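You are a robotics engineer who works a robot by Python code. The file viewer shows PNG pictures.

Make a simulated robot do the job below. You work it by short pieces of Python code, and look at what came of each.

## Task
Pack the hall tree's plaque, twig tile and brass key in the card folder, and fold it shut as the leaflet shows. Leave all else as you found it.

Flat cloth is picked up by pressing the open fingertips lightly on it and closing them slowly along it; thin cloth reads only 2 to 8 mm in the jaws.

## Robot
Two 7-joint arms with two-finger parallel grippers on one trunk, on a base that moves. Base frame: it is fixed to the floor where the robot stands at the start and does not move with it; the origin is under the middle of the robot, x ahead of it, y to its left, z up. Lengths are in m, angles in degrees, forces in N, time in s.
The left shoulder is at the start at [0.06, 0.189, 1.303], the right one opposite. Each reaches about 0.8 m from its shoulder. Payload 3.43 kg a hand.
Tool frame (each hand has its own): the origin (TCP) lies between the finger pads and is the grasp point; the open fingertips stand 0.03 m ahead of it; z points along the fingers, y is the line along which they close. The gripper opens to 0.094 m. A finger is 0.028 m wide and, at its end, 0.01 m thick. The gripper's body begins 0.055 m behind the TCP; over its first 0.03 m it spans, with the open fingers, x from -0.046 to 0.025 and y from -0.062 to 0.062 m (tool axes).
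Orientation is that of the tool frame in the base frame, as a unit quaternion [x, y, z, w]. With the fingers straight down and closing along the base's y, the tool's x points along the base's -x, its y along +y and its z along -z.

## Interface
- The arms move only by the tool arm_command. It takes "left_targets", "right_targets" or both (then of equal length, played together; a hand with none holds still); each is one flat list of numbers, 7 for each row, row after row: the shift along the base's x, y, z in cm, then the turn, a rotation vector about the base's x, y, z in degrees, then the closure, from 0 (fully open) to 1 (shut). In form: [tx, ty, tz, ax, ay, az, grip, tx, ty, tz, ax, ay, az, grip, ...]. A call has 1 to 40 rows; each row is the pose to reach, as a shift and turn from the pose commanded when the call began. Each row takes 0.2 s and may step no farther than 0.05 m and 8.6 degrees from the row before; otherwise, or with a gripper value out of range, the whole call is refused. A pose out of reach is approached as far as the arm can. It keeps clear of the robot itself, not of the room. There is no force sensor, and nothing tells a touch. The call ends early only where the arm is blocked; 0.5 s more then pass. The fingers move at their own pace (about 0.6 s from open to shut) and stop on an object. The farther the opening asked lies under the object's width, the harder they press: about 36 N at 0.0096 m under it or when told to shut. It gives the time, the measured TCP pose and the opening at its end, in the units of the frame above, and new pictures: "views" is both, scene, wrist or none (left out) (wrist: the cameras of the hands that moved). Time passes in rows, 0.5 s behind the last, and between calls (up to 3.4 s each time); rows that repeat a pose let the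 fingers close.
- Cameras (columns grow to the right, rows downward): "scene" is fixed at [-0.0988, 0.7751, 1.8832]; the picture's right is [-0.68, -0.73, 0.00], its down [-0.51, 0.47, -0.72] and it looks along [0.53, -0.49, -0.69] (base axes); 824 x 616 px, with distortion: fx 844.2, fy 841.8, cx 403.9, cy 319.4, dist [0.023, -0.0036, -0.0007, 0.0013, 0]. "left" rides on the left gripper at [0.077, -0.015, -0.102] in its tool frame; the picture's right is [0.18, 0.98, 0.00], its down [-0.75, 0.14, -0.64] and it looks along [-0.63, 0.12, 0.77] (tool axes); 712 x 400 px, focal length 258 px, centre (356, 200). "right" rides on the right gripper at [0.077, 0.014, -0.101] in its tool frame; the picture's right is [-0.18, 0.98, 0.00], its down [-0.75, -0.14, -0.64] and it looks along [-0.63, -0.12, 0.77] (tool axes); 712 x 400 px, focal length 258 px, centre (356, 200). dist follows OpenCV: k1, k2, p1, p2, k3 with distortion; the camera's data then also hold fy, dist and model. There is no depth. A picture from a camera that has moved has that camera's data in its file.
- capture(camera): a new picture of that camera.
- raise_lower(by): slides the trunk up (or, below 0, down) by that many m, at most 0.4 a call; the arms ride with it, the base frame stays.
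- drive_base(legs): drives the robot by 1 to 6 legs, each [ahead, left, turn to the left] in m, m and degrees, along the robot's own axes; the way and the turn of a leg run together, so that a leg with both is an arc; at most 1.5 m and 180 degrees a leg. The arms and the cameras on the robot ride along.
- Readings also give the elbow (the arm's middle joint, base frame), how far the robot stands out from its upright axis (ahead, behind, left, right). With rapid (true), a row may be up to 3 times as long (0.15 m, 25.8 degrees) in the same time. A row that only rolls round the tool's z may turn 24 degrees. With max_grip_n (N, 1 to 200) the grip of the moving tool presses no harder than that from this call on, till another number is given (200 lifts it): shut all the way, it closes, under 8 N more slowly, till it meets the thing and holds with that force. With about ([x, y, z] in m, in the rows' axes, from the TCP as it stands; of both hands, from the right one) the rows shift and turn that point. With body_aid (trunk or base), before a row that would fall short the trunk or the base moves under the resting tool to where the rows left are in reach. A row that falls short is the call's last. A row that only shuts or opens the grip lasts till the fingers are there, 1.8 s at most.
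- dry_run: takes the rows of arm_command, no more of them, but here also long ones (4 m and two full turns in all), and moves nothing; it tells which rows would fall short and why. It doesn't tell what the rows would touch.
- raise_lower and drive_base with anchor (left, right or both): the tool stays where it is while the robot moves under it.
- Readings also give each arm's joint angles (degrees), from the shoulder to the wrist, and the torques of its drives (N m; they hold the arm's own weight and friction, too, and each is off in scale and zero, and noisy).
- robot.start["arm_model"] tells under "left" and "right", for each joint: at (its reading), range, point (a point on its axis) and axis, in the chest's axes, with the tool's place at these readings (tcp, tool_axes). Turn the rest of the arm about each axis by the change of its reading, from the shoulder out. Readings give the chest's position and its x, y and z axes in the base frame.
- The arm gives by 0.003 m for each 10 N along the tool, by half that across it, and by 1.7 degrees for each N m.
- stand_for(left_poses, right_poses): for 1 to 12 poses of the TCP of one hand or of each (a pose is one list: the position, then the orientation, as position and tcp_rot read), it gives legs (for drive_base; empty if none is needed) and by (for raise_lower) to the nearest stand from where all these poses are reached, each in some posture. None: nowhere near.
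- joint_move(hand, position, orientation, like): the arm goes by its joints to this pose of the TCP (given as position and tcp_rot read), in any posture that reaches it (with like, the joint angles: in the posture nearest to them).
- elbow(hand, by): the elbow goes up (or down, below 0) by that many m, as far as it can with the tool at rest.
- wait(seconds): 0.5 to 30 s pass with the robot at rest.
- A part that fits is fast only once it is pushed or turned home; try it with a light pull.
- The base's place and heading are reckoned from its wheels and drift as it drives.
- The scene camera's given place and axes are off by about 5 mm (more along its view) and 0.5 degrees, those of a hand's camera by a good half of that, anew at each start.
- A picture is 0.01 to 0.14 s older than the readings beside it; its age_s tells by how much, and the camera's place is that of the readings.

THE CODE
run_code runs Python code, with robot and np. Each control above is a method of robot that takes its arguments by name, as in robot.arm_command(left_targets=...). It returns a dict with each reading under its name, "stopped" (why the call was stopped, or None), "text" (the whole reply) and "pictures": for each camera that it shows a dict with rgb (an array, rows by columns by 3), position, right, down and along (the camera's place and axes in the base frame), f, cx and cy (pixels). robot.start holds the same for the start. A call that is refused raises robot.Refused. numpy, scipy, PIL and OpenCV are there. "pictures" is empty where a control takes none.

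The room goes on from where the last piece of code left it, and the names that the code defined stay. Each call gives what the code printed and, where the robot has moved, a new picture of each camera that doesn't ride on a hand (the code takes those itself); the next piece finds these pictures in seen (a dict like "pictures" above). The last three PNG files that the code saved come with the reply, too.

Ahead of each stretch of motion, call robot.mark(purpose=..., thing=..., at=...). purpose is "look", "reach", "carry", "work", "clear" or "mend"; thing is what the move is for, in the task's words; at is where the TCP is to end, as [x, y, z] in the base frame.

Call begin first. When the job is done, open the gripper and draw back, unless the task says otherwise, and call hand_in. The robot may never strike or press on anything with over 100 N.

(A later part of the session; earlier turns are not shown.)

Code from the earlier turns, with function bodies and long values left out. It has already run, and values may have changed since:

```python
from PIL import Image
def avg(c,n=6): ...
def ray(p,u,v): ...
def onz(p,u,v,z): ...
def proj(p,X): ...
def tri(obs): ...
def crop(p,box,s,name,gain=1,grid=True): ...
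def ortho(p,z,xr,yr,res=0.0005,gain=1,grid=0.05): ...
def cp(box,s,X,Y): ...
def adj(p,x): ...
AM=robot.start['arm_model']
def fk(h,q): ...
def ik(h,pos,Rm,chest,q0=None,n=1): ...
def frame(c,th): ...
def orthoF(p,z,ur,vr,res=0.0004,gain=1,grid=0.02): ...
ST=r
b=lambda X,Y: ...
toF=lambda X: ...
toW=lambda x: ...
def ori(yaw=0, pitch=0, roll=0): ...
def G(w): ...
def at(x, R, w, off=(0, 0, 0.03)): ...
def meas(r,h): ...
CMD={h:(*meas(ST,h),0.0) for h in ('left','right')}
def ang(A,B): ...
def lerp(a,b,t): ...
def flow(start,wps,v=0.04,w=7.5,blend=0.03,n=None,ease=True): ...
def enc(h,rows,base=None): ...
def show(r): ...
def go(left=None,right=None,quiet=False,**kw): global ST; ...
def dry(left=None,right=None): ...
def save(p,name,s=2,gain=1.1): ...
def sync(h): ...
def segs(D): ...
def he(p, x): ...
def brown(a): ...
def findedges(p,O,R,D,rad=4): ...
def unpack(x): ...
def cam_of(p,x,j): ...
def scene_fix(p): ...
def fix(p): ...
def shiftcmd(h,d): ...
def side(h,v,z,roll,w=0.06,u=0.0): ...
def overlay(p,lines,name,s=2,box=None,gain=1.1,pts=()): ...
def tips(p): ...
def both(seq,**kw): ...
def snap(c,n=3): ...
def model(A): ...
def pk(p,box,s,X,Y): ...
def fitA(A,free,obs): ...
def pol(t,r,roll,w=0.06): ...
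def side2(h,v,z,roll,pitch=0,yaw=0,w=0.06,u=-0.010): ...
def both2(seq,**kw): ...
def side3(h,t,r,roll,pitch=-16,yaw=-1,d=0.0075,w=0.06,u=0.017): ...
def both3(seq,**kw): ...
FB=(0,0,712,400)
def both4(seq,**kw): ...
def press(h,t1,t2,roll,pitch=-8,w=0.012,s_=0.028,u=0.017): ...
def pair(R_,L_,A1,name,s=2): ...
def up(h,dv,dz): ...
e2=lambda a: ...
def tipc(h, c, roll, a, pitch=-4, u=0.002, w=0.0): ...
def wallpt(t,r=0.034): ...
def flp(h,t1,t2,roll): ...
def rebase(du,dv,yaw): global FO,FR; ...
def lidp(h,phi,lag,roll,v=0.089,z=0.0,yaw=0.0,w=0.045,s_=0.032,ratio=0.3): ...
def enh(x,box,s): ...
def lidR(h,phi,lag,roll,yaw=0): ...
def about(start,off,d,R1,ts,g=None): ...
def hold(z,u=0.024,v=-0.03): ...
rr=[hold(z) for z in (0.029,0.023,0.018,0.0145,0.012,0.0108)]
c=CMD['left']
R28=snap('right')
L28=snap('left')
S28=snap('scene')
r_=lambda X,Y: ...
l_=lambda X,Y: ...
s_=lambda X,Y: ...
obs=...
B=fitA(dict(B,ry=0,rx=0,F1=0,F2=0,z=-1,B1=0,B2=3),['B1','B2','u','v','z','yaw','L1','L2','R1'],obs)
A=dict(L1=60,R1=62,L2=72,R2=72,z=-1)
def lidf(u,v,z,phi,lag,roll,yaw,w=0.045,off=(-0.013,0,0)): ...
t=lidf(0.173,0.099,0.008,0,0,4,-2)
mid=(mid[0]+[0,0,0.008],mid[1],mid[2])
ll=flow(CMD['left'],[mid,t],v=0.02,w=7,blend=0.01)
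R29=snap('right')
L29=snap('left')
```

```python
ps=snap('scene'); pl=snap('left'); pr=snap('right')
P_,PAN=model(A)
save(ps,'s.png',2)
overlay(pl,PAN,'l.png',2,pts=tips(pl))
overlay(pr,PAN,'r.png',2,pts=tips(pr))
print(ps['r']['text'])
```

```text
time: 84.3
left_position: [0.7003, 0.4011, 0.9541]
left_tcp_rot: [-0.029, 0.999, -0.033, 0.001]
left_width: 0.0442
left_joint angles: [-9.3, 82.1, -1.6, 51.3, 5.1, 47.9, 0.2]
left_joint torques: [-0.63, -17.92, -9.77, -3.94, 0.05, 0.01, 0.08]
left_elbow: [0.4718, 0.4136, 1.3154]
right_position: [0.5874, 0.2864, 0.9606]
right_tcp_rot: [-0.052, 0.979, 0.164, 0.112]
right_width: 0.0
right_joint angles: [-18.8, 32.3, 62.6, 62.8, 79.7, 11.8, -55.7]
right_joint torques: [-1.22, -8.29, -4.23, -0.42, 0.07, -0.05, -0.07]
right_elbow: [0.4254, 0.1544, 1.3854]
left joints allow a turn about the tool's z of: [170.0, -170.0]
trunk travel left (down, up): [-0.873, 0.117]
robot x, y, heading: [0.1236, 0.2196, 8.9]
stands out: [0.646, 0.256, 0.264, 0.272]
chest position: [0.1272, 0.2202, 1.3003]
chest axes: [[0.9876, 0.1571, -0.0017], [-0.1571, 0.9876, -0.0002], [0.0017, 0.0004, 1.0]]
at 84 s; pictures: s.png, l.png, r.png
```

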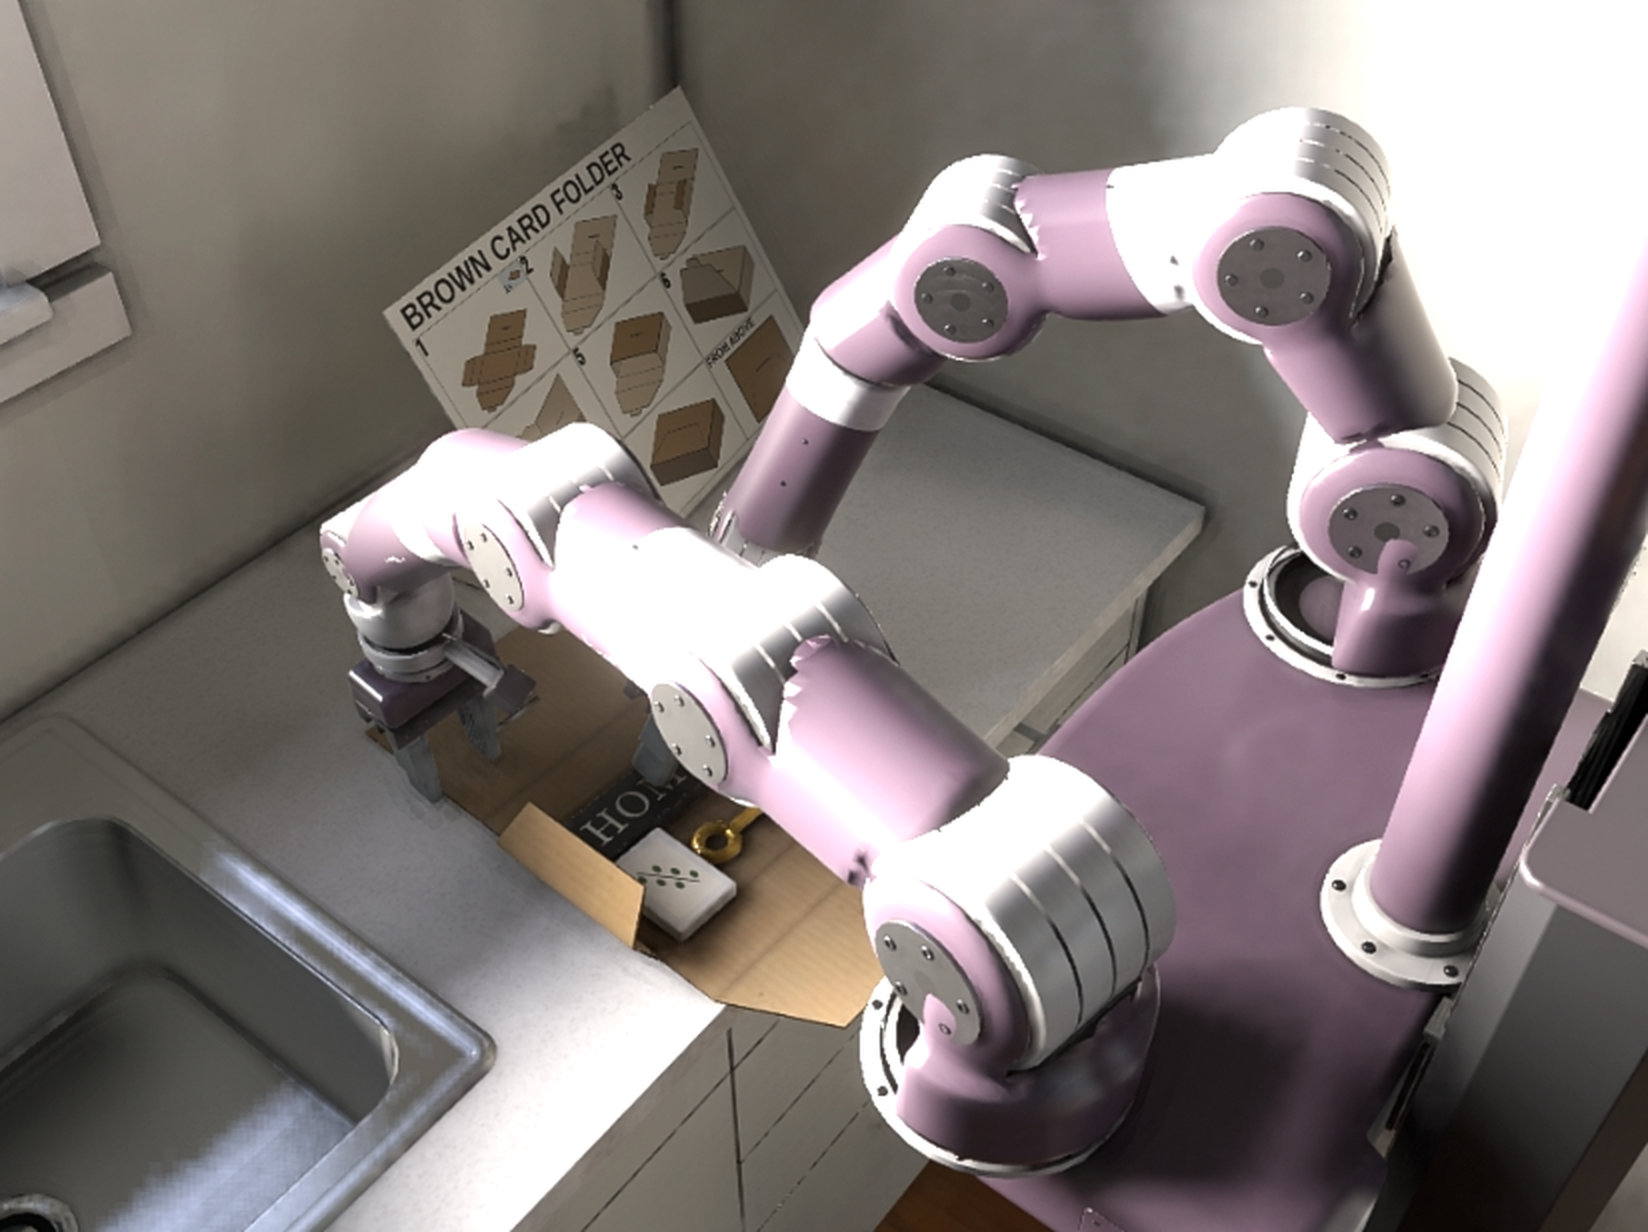

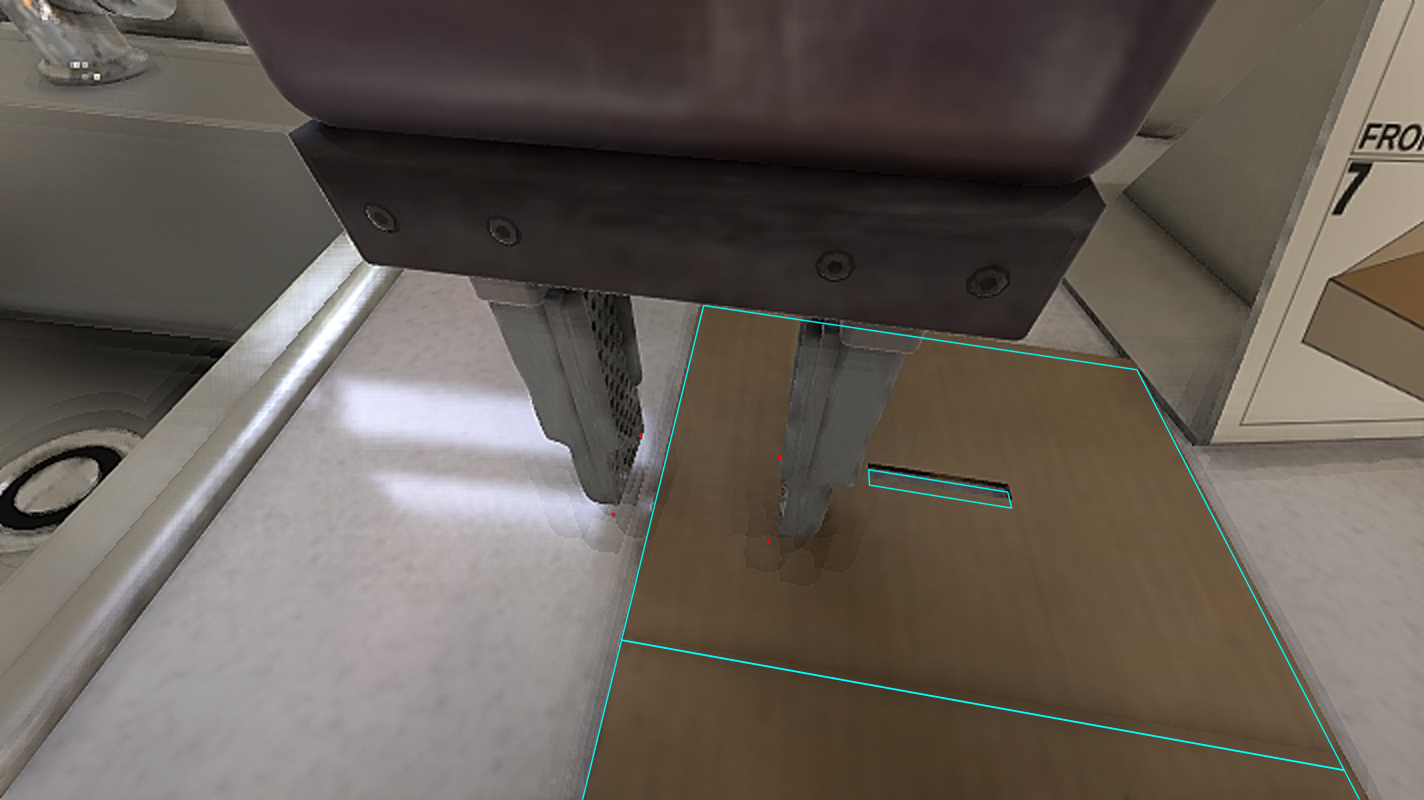

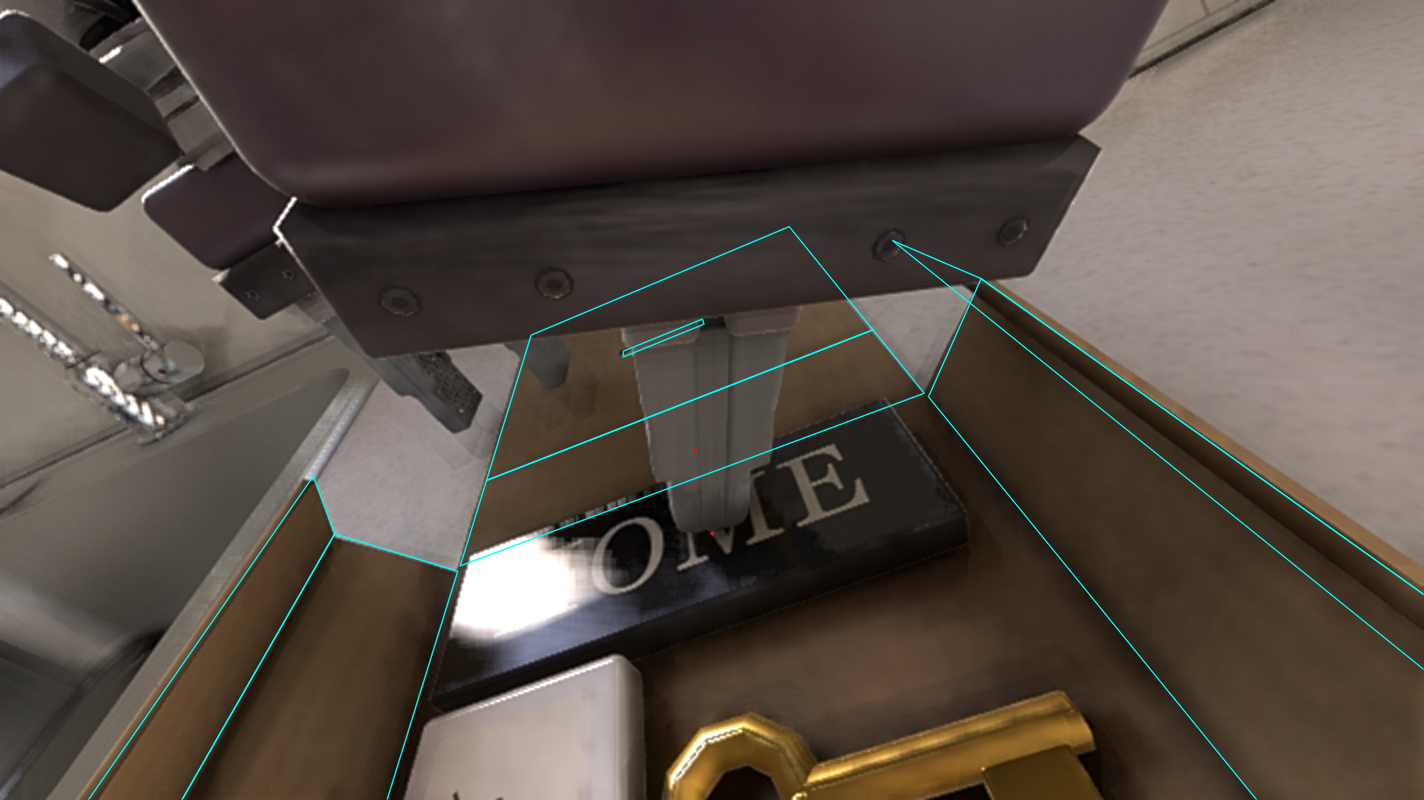

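```python
r0=CMD['right']; r1=(r0[0]+np.array([0,0,-0.002]),r0[1],1.0)
down=[lidf(0.173,0.0975,0.002,0,0,4,-2),lidf(0.173,0.096,-0.003,0,0,4,-2),lidf(0.173,0.0935,-0.004,0,0,4,-2),lidf(0.173,0.0912,-0.004,0,0,4,-2),lidf(0.173,0.0897,-0.004,0,0,4,-2),lidf(0.173,0.0895,-0.0035,0,0,4,-2)]
lift=[]
tab=[(0.000,-1.5,5.5,-2,0.0893),(0.003,-3,7,-1.5,0.0891),(0.007,-7,10,-0.5,0.0888),(0.011,-11,14,0.5,0.0885),(0.016,-15,19,1.5,0.0882),(0.021,-18,25,1.5,0.0879),(0.026,-18,31,1.5,0.0876)]
for z,lag,roll,yaw,v in tab:
    phi=np.degrees(z/0.09)
    u=0.173-0.09*(1-np.cos(np.radians(phi)))
    lift.append(lidf(u,v,z,phi,lag,roll,yaw))
r=dry(down+lift,[r1])
ch=(np.array(ST['chest position']),np.array(ST['chest axes']).T)
q=ST['left_joint angles']
for p in down[-1:]+lift:
    e,q=ik('left',p[0],p[1],ch,q)[0]
    pts=[toF(p[0]+p[1]@np.array([x,y,0.03]))*1000 for x,y in((-0.013,0.0225),(0.013,0.0225),(0.013,0.030),(0.013,-0.0225),(-0.013,-0.0225))]
    print(round(e,2),q.round(0),np.array(pts).round(1).tolist())
```

```text
every row is in reach
0.0 [-10.  85.  -2.  49.   5.  48.   1.] [[173.0, 89.5, -3.5], [147.0, 90.4, -3.5], [147.3, 97.9, -4.0], [145.4, 45.5, -0.4], [171.4, 44.6, -0.4]]
0.0 [-9. 82. -1. 52.  8. 44. -2.] [[173.0, 89.3, 0.0], [147.0, 90.1, -0.7], [147.3, 97.6, -1.4], [145.5, 45.4, 3.6], [171.4, 44.5, 4.3]]
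0.0 [-9. 78.  2. 58. 11. 37. -5.] [[173.0, 89.1, 3.0], [147.0, 89.6, 0.8], [147.3, 97.1, -0.1], [145.7, 45.0, 6.2], [171.6, 44.5, 8.4]]
0.0 [ -8.  71.   8.  66.  22.  25. -16.] [[172.7, 88.8, 7.0], [147.2, 88.5, 1.9], [147.4, 95.9, 0.6], [146.2, 44.2, 9.6], [171.7, 44.5, 14.8]]
0.0 [ -6.  60.  26.  62.  46.  18. -39.] [[172.3, 88.5, 11.0], [147.6, 87.1, 3.1], [147.8, 94.4, 1.3], [146.6, 43.4, 14.0], [171.4, 44.8, 21.9]]
0.0 [ -4.  48.  56.  44.  71.  19. -62.] [[171.6, 88.2, 16.0], [148.1, 85.4, 5.3], [148.3, 92.4, 2.9], [146.6, 42.8, 19.9], [170.1, 45.7, 30.6]]
0.0 [ -2.  43.  72.  30.  86.  24. -78.] [[170.6, 87.9, 21.0], [148.3, 83.9, 8.2], [148.8, 90.7, 5.1], [144.9, 43.1, 27.0], [167.2, 47.1, 39.7]]
0.0 [  1.  43.  77.  25.  92.  32. -84.] [[169.3, 87.6, 26.0], [147.6, 82.8, 12.4], [148.6, 89.2, 8.6], [142.0, 44.3, 34.9], [163.6, 49.0, 48.5]]
at 84 s; pictures: scene
```

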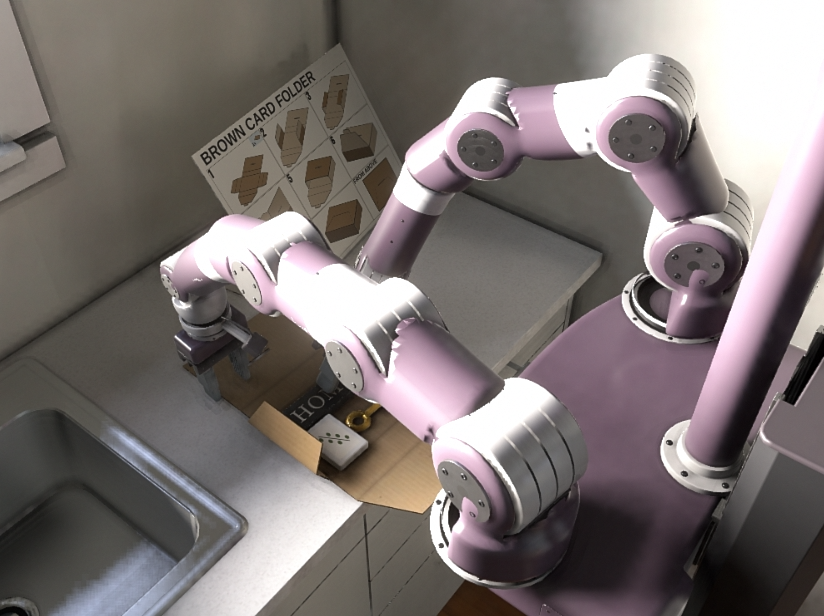

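```python
def sub(start,ps,k=2):
    o=[];a=start
    for b in ps:
        o+=[lerp(a,b,(i+1)/k) for i in range(k)]; a=b
    return o
robot.mark(purpose='work',thing='card folder lid',at=list(lift[2][0]))
r=go(down+lift[:2]+sub(lift[1],lift[2:3]),[r1])
pl=snap('left'); pr=snap('right')
P_,PAN=model(A)
overlay(pl,PAN,'l.png',2,pts=tips(pl))
overlay(pr,PAN,'r.png',2,pts=tips(pr))
```

```text
left tip [159.1  66.3  10.5] err [-0.4 -0.4  2.2] aerr [ 0.4 -0.1 -0.4] w 0.0442 q [-8.3, 70.8, 7.6, 66.5, 21.4, 24.3, -14.6] tq [-0.35, -17.11, -9.42, -3.91, 0.06, -0.1, 0.07]
right tip [ 43.5 -14.3  19.6] err [0.4 0.5 5.7] aerr [-0.1 -0.4 -0. ] w 0.0 q [-18.6, 32.8, 61.9, 63.0, 79.2, 11.8, -55.3] tq [-1.82, -6.98, -3.78, -0.57, 0.08, -0.12, -0.08]
at 87 s; pictures: scene, l.png, r.png
```

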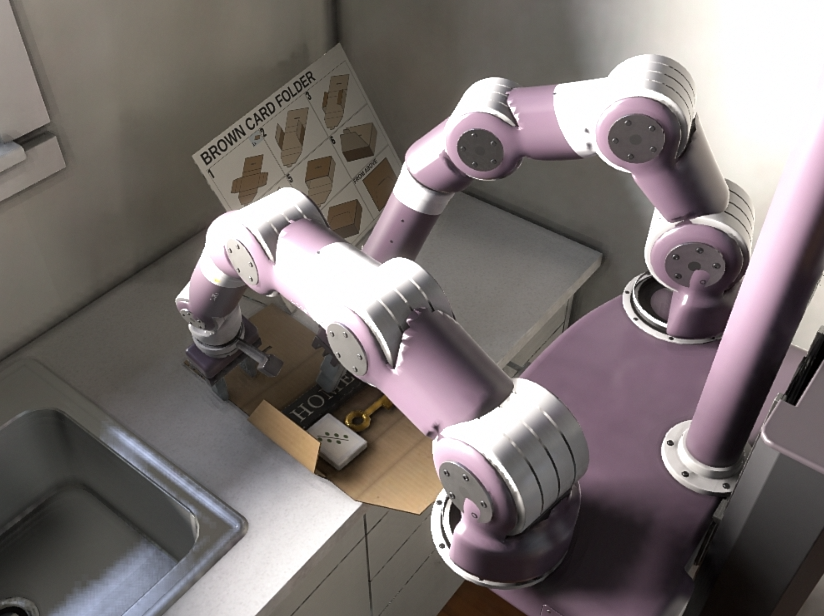

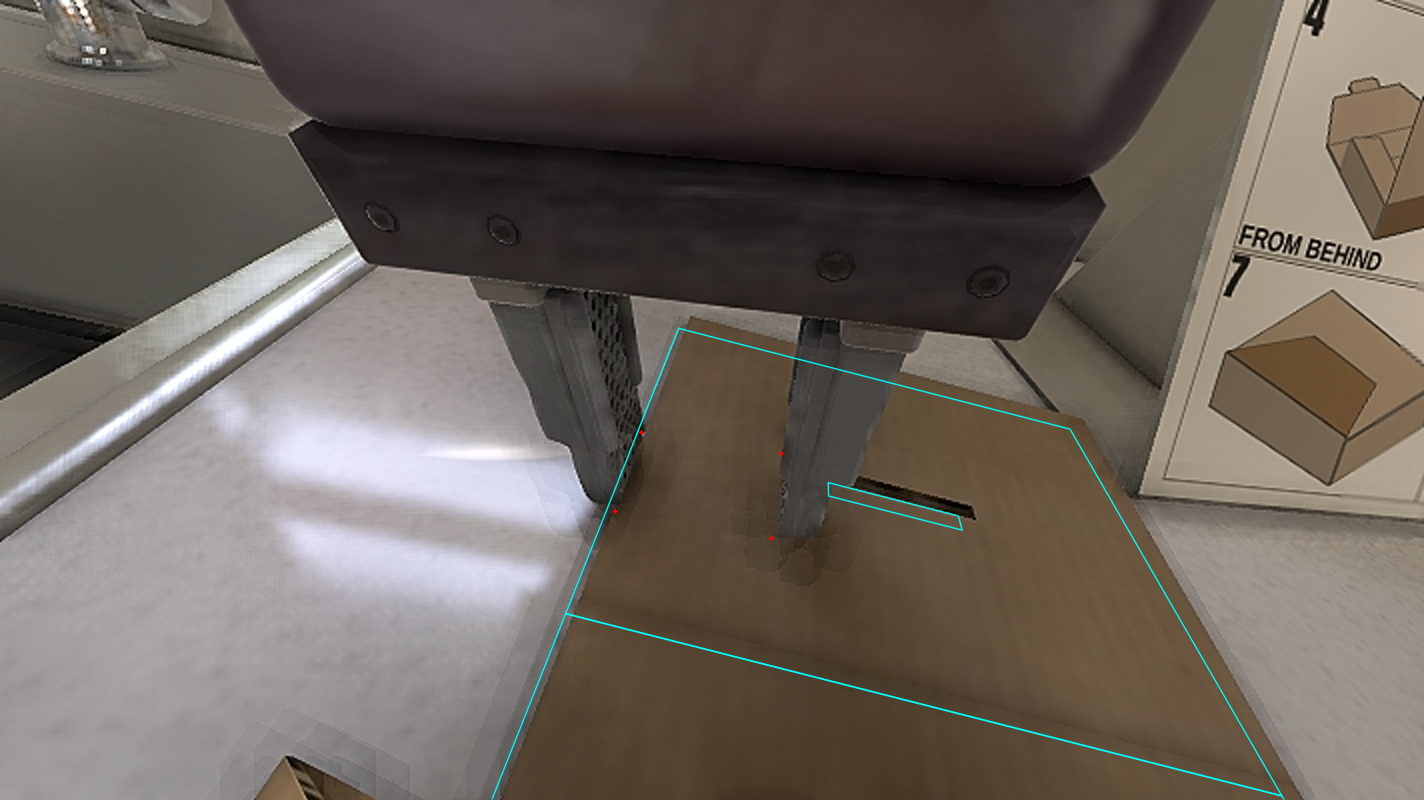

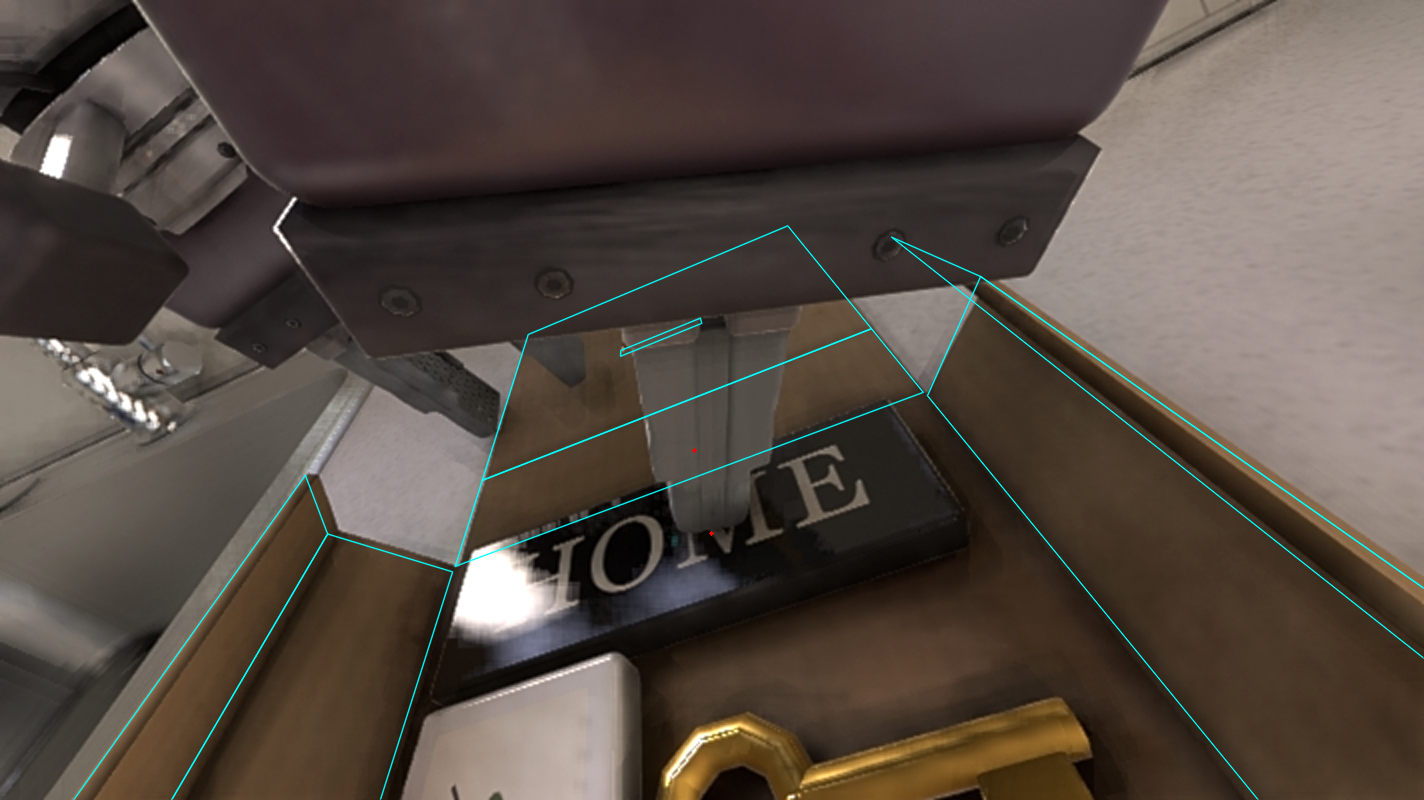

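```python
def zoom(p,box,name,s=6,gain=1.6):
    # box in displayed (2x, rotated for hands) coordinates
    a=np.clip(p['rgb'].astype(float)*gain,0,255).astype(np.uint8); im=Image.fromarray(a)
    if 'hand' in p: im=im.rotate(180)
    x0,y0,x1,y1=[int(b/2) for b in box]
    im.crop((x0,y0,x1,y1)).resize(((x1-x0)*s,(y1-y0)*s),Image.BICUBIC).save(name)
zoom(pl,(480,280,880,680),'a.png',6)
zoom(pl,(920,280,1320,680),'b.png',6)
zoom(pr,(320,280,720,600),'c.png',6)
```

```text
at 87 s; pictures: a.png, b.png, c.png
```

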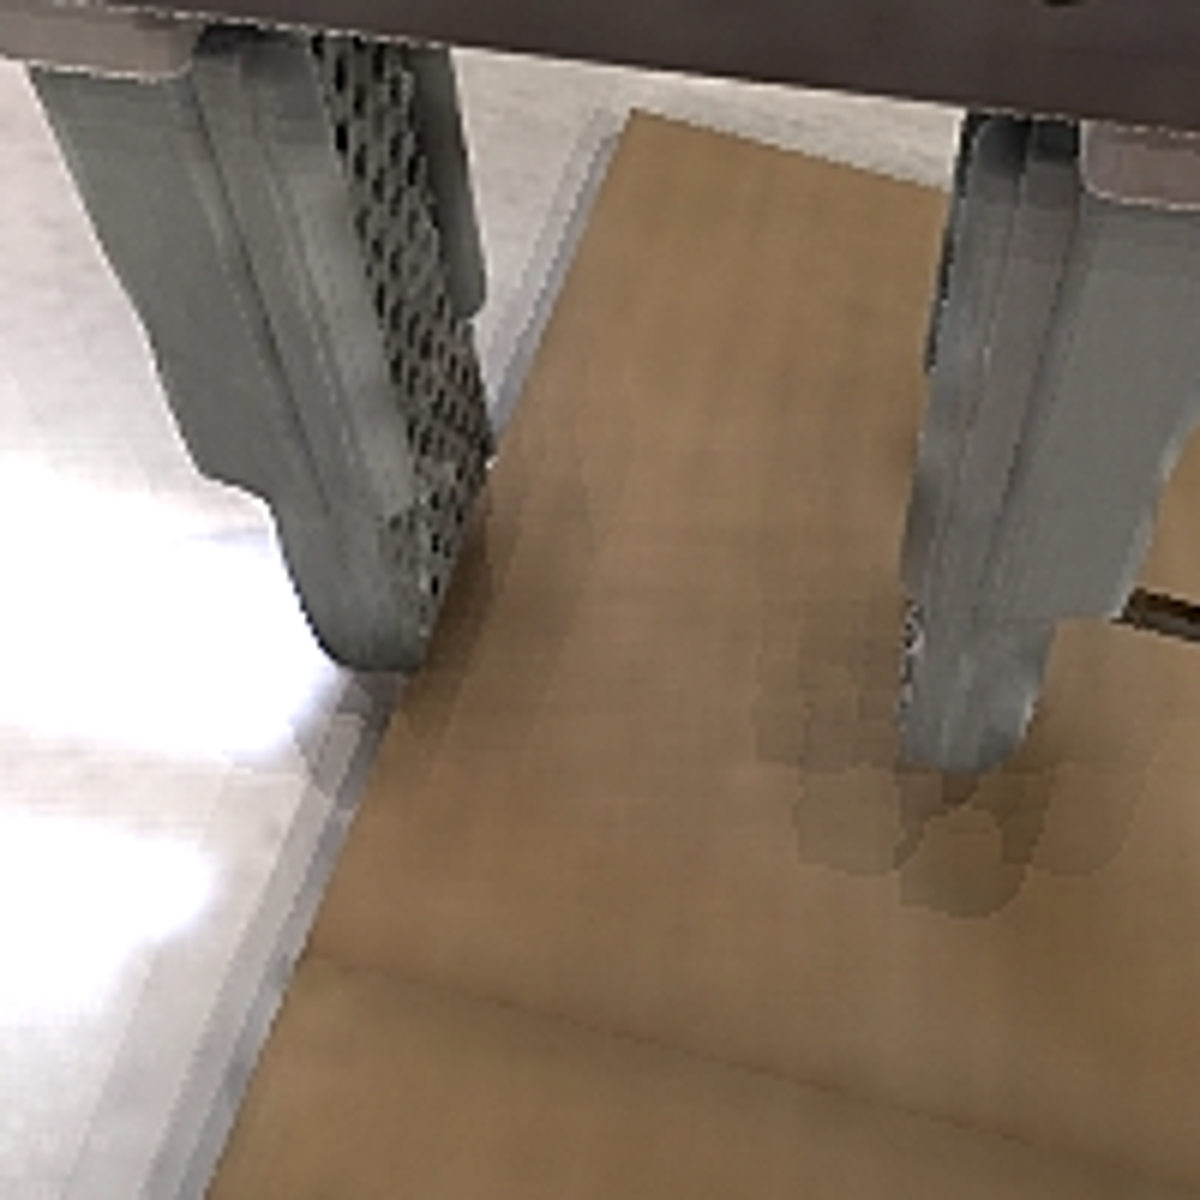

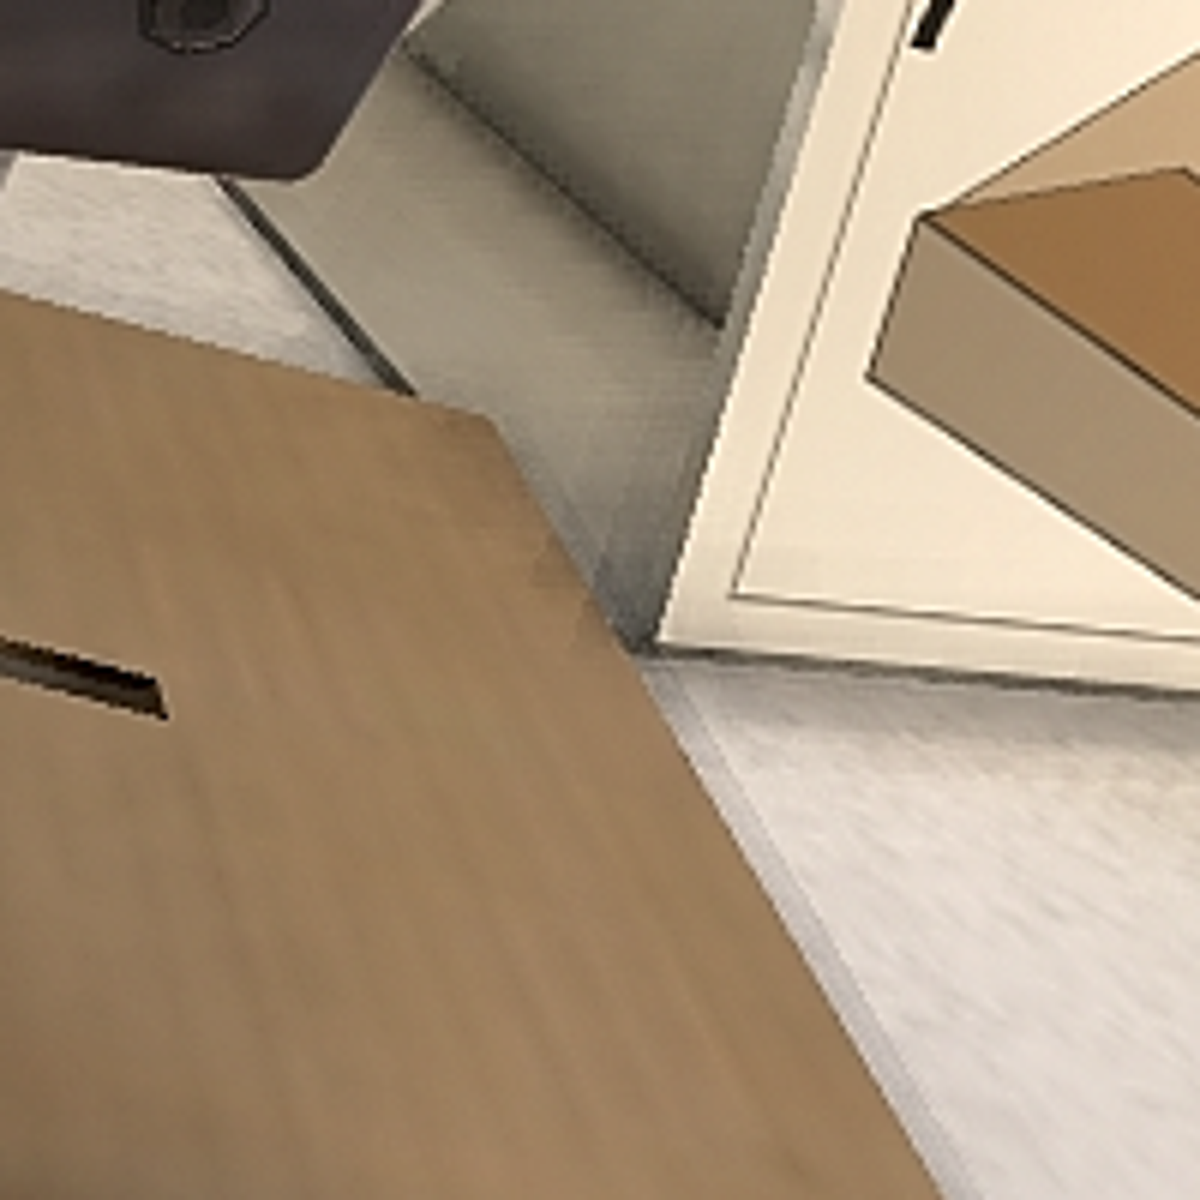

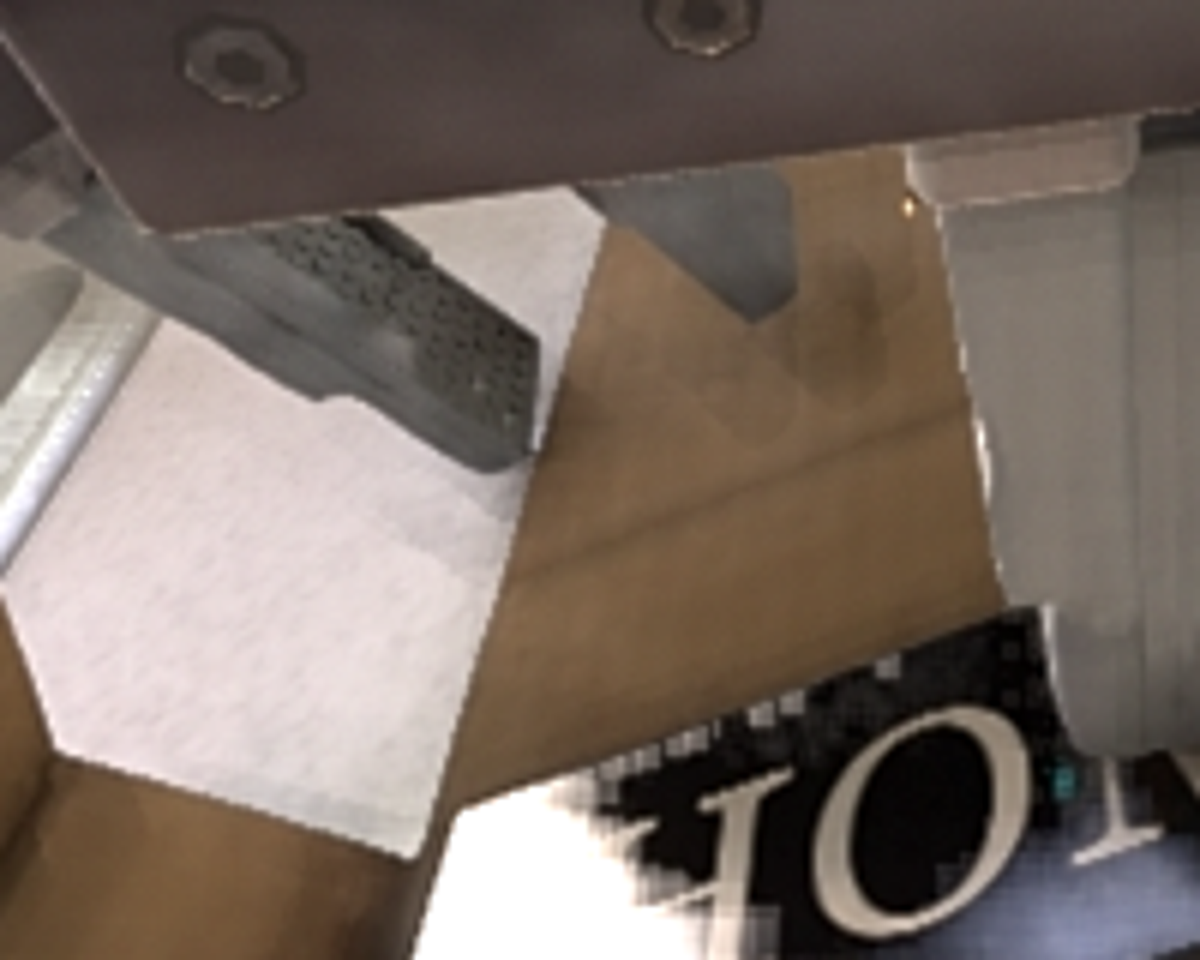

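```python
def zp(p,box,s,X,Y):
    # pixel picked in a zoom() picture -> observation
    x0,y0=int(box[0]/2),int(box[1]/2); x=x0+(X+.5)/s-.5; y=y0+(Y+.5)/s-.5
    if 'hand' in p: x=711-x; y=399-y
    return (p,x,y)
ba,bb,bc=(480,280,880,680),(920,280,1320,680),(320,280,720,600)
obs=[('B2l',zp(pl,ba,6,633,110)),('B1l',zp(pl,ba,6,303,953)),('B2r',zp(pl,bb,6,490,415)),('S1r',zp(pl,bb,6,157,680)),('S0r',zp(pl,bb,6,168,720)),
('B1l',zp(pr,bc,6,505,585)),('L0b',zp(pr,bc,6,415,858))]
A1=fitA(A,['B1','B2','u','v','yaw'],obs)
A1=fitA(A,['B1','B2','u','v','yaw','z'],obs)
print([ (toF(x)*1000).round(1) for x in tips(pl)])
```

```text
{'B1': 2.1, 'B2': -0.4, 'u': 2.5, 'v': -1.5, 'yaw': -0.5} res [ 0.4  0.5  0.4 -1.5 -0.8 -0.5  0.7  0.1  0.6 -0.4  1.   2.1 -0.7  1.7]
{'B1': 2.7, 'B2': -0.9, 'u': 2.5, 'v': -1.3, 'yaw': -0.6, 'z': -1.6} res [ 0.4  0.5  0.4 -1.3 -0.9 -0.5  0.8  0.   0.8 -0.4  0.9  2.  -1.1  1.4]
[array([172.2,  44.6,  17. ]), array([173.5,  88.2,   9.7]), array([144.8,  44.4,  11.4]), array([146. ,  88. ,   4.1])]
at 87 s; pictures: none, as the robot has not moved
```

```python
ps=snap('scene',5)
zoom(ps,(320,620,640,900),'a.png',8,1.3)
P_,PAN=model(A1)
overlay(ps,PAN,'b.png',8,box=(160,310,320,450),gain=1.3,pts=tips(pl))
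```

```text
at 87 s; pictures: a.png, b.png
```

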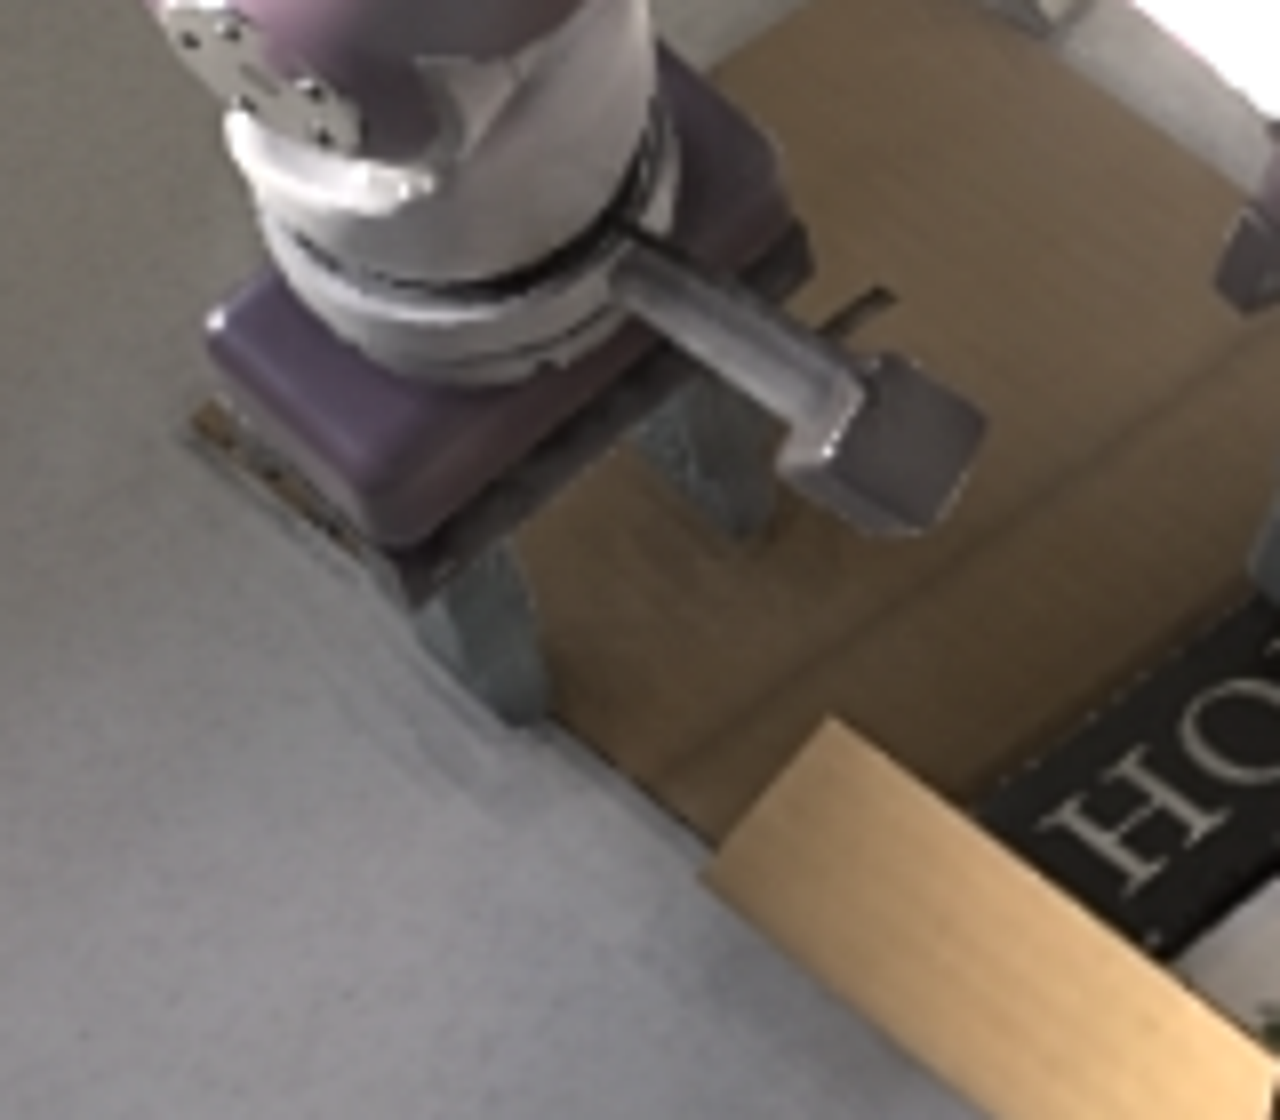

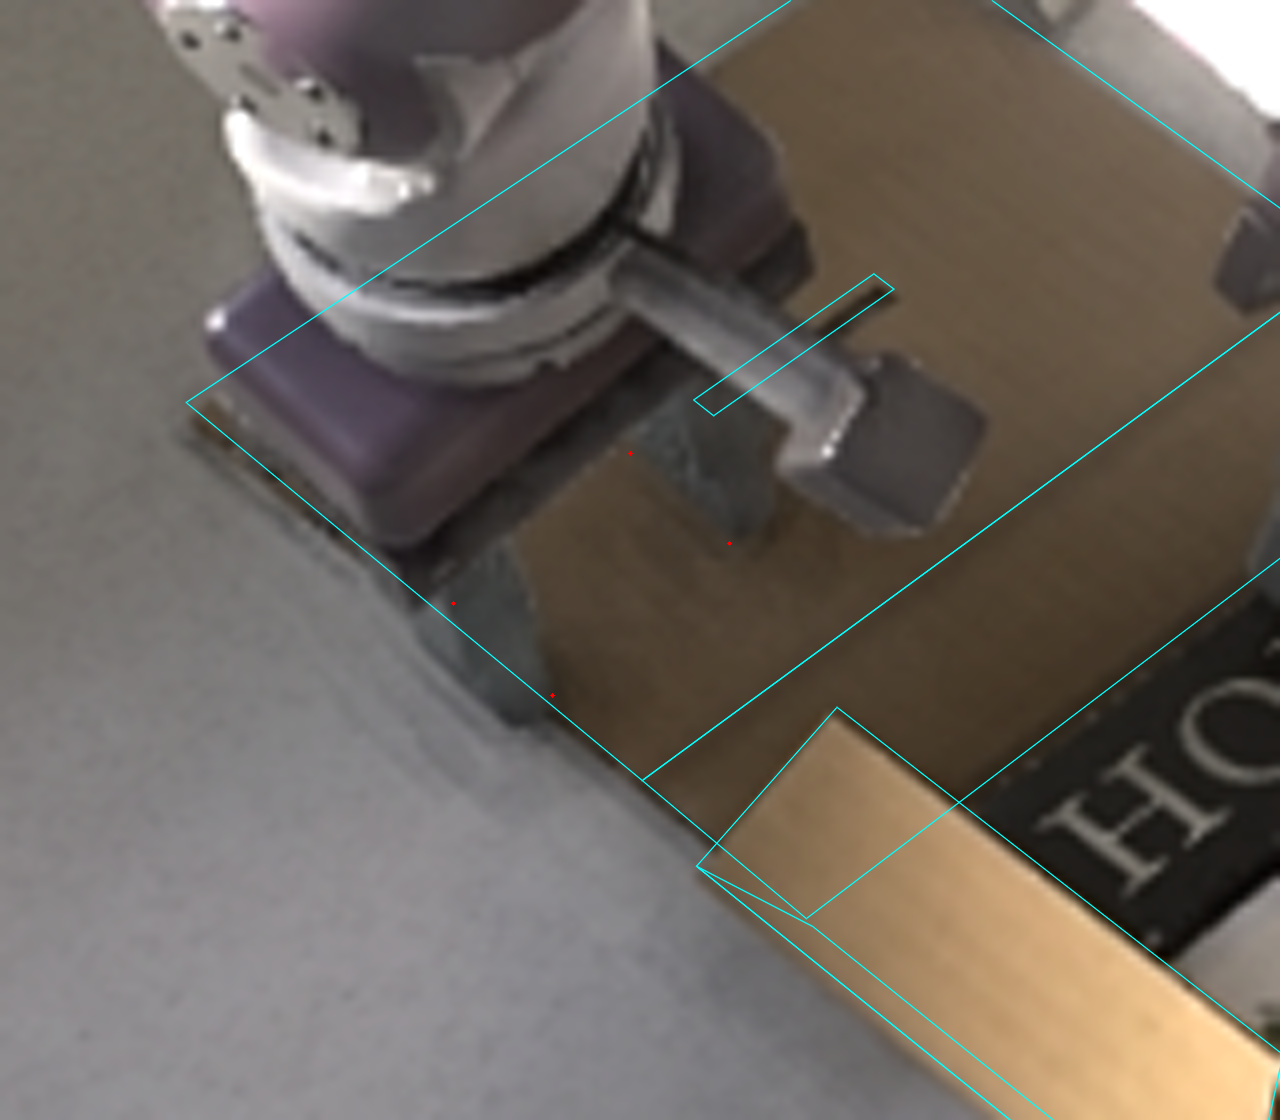

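```python
bs=(320,620,640,900)
obs2=obs+[('B2l',zp(ps,bs,8,188,421)),('S0r',zp(ps,bs,8,897,297)),('S1r',zp(ps,bs,8,876,284)),('B1l',zp(ps,bs,8,648,788))]
A2=fitA(A1,['B1','B2','u','v','yaw'],obs2)
for k in ('B2l','B1l','S0r','S1r'):
    o=[(fix(x[0]),x[1],x[2]) for n,x in obs2 if n==k]
    X,e=tri(o); print(k,(toF(X)*1000).round(1),e)
# leaflet foot height: corner of board
for nm,X,Y in (('board corner',660,641),('foot edge',413,395),('foot edge',220,183)):
    o=zp(pl,bb,6,X,Y)
    print(nm,[(toF(onz(fix(pl),o[1],o[2],0.9127+z))*1000).round(1) for z in (-0.002,0.001)])
o=zp(pl,bb,6,490,415); print([(toF(onz(fix(pl),o[1],o[2],0.9127+z))*1000).round(1) for z in (-0.001,0.002,0.005)])
o=zp(pl,ba,6,633,110); print([(toF(onz(fix(pl),o[1],o[2],0.9127+z))*1000).round(1) for z in (-0.001,0.002,0.005)])
```

```text
{'B1': 2.7, 'B2': -1.0, 'u': 2.4, 'v': -1.5, 'yaw': -0.5} res [ 0.6  0.1  0.6 -1.8 -0.5 -0.9  0.9 -0.3  0.9 -0.7  1.   1.9 -1.1  1.2
 -0.3 -2.  -0.5 -0.9 -0.4 -1.2 -0.7 -0.9]
B2l [255.5  88.    3.7] [1.7, 1.7]
B1l [120.3  88.7  -1.2] [1.4, 0.7, 1.0]
S0r [169.7 -19.6  12. ] [0.5, 0.5]
S1r [174.2 -18.7  13.1] [0.2, 0.2]
board corner [array([ 221.7, -108.6,   -2. ]), array([ 217.8, -104.4,    1. ])]
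foot edge [array([267.1, -91.2,  -2. ]), array([262.2, -87.4,   1. ])]
foot edge [array([322.5, -75.1,  -2. ]), array([316.3, -71.7,   1. ])]
[array([ 265.4, -102.4,   -1. ]), array([260.5, -98.3,   2. ]), array([255.6, -94.2,   5. ])]
[array([265.9,  87.7,  -1. ]), array([261. ,  87.3,   2. ]), array([256. ,  86.9,   5. ])]
at 87 s; pictures: none, as the robot has not moved
```

```python
ch=(np.array(ST['chest position']),np.array(ST['chest axes']).T)
print(AM['left']['range'])
for u in (0.22,0.235,0.245):
  for pitch in (0,10,20,30):
    s=''
    q=ST['left_joint angles']
    for roll in (10,18,26,35,45,60):
        p=lidf(u,0.088,0.002,pitch,0,0,0)
        R=ori(0,pitch,-roll)
        p=at((u,0.088,0.002),R,0.045,off=(0.013,0.0225,0.03))
        e,q=ik('left',p[0],p[1],ch,q)[0]
        s+=f' r{roll}: {e:.1f} j4={q[3]:.0f} j6={q[5]:.0f} |'
    print(u,pitch,s)
```

```text
[[-129.0, 129.0], [-18.0, 155.0], [-26.0, 95.0], [2.0, 147.0], [-164.0, 164.0], [-115.0, 55.0], [-172.0, 172.0]]
0.22 0  r10: 3.3 j4=32 j6=54 | r18: 3.3 j4=33 j6=54 | r26: 3.7 j4=35 j6=54 | r35: 4.4 j4=39 j6=54 | r45: 5.6 j4=43 j6=54 | r60: 8.2 j4=48 j6=54 |
0.22 10  r10: 0.2 j4=25 j6=54 | r18: 0.3 j4=27 j6=54 | r26: 0.6 j4=30 j6=54 | r35: 1.3 j4=35 j6=54 | r45: 2.6 j4=41 j6=54 | r60: 5.5 j4=48 j6=54 |
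0.22 20  r10: 0.0 j4=51 j6=26 | r18: 0.0 j4=49 j6=29 | r26: 0.0 j4=45 j6=35 | r35: 0.0 j4=41 j6=43 | r45: 0.0 j4=33 j6=53 | r60: 3.0 j4=49 j6=54 |
0.22 30  r10: 0.0 j4=48 j6=10 | r18: 0.0 j4=35 j6=18 | r26: 0.0 j4=29 j6=26 | r35: 0.0 j4=24 j6=35 | r45: 0.0 j4=20 j6=44 | r60: 1.1 j4=46 j6=54 |
0.235 0  r10: 4.2 j4=29 j6=54 | r18: 4.3 j4=30 j6=54 | r26: 4.6 j4=32 j6=54 | r35: 5.2 j4=35 j6=54 | r45: 6.3 j4=39 j6=54 | r60: 8.7 j4=44 j6=54 |
0.235 10  r10: 1.3 j4=22 j6=54 | r18: 1.3 j4=23 j6=54 | r26: 1.5 j4=26 j6=54 | r35: 2.2 j4=30 j6=54 | r45: 3.3 j4=36 j6=54 | r60: 5.9 j4=42 j6=54 |
0.235 20  r10: 0.0 j4=43 j6=31 | r18: 0.0 j4=42 j6=34 | r26: 0.0 j4=39 j6=39 | r35: 0.0 j4=33 j6=47 | r45: 0.4 j4=32 j6=54 | r60: 3.3 j4=42 j6=54 |
0.235 30  r10: 0.0 j4=52 j6=11 | r18: 0.0 j4=40 j6=18 | r26: 0.0 j4=34 j6=26 | r35: 0.0 j4=29 j6=35 | r45: 0.0 j4=25 j6=44 | r60: 1.0 j4=46 j6=54 |
0.245 0  r10: 4.8 j4=27 j6=54 | r18: 4.9 j4=28 j6=54 | r26: 5.2 j4=30 j6=54 | r35: 5.7 j4=33 j6=54 | r45: 6.8 j4=36 j6=54 | r60: 9.1 j4=41 j6=54 |
0.245 10  r10: 2.0 j4=20 j6=54 | r18: 2.0 j4=21 j6=54 | r26: 2.2 j4=24 j6=54 | r35: 2.8 j4=27 j6=54 | r45: 3.8 j4=33 j6=54 | r60: 6.3 j4=39 j6=54 |
0.245 20  r10: 0.0 j4=36 j6=36 | r18: 0.0 j4=36 j6=38 | r26: 0.0 j4=32 j6=43 | r35: 0.0 j4=21 j6=52 | r45: 0.9 j4=28 j6=54 | r60: 3.5 j4=38 j6=54 |
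0.245 30  r10: 0.0 j4=51 j6=13 | r18: 0.0 j4=42 j6=19 | r26: 0.0 j4=36 j6=27 | r35: 0.0 j4=31 j6=35 | r45: 0.0 j4=26 j6=45 | r60: 1.1 j4=40 j6=54 |
at 87 s; pictures: none, as the robot has not moved
```

```python
rebase(2.0,-1.5,-0.5)
A=dict(L1=60,R1=62,L2=72,R2=72,z=-1,B1=0,B2=2)
Rb=ori(0,18,0)
def hb(z,u=0.083,v=-0.012,w=0.08): return at((u,v,z),Rb,w,off=(0.013,0,0.03))
r0=CMD['right']; up=(r0[0]+[0,0,0.016],r0[1],1.0)
Rr=[(r0[0]+[0,0,0.008],r0[1],1.0)]+flow((r0[0]+[0,0,0.008],r0[1],1.0),[up,hb(0.024,0.068,w=0.07),hb(0.010),hb(0.001)],0.02,6,0.008)+[hb(-0.003),hb(-0.0065)]
def ln(u,v,z,pitch,roll,yaw=2,w=0.045,d=0.0): return lidf(u,v,z,0,-pitch,roll,yaw,w,off=(0.013,0,d))
l0=CMD['left']
Ll=flow(l0,[ln(0.153,0.098,0.007,12,9),ln(0.203,0.099,0.006,12,7),ln(0.204,0.0965,-0.0035,12,6)],0.012,6,0.006,n=len(Rr))
print(len(Rr),len(Ll))
r=dry(Ll,Rr)
```

```text
10 10
every row is in reach
at 87 s; pictures: scene
```

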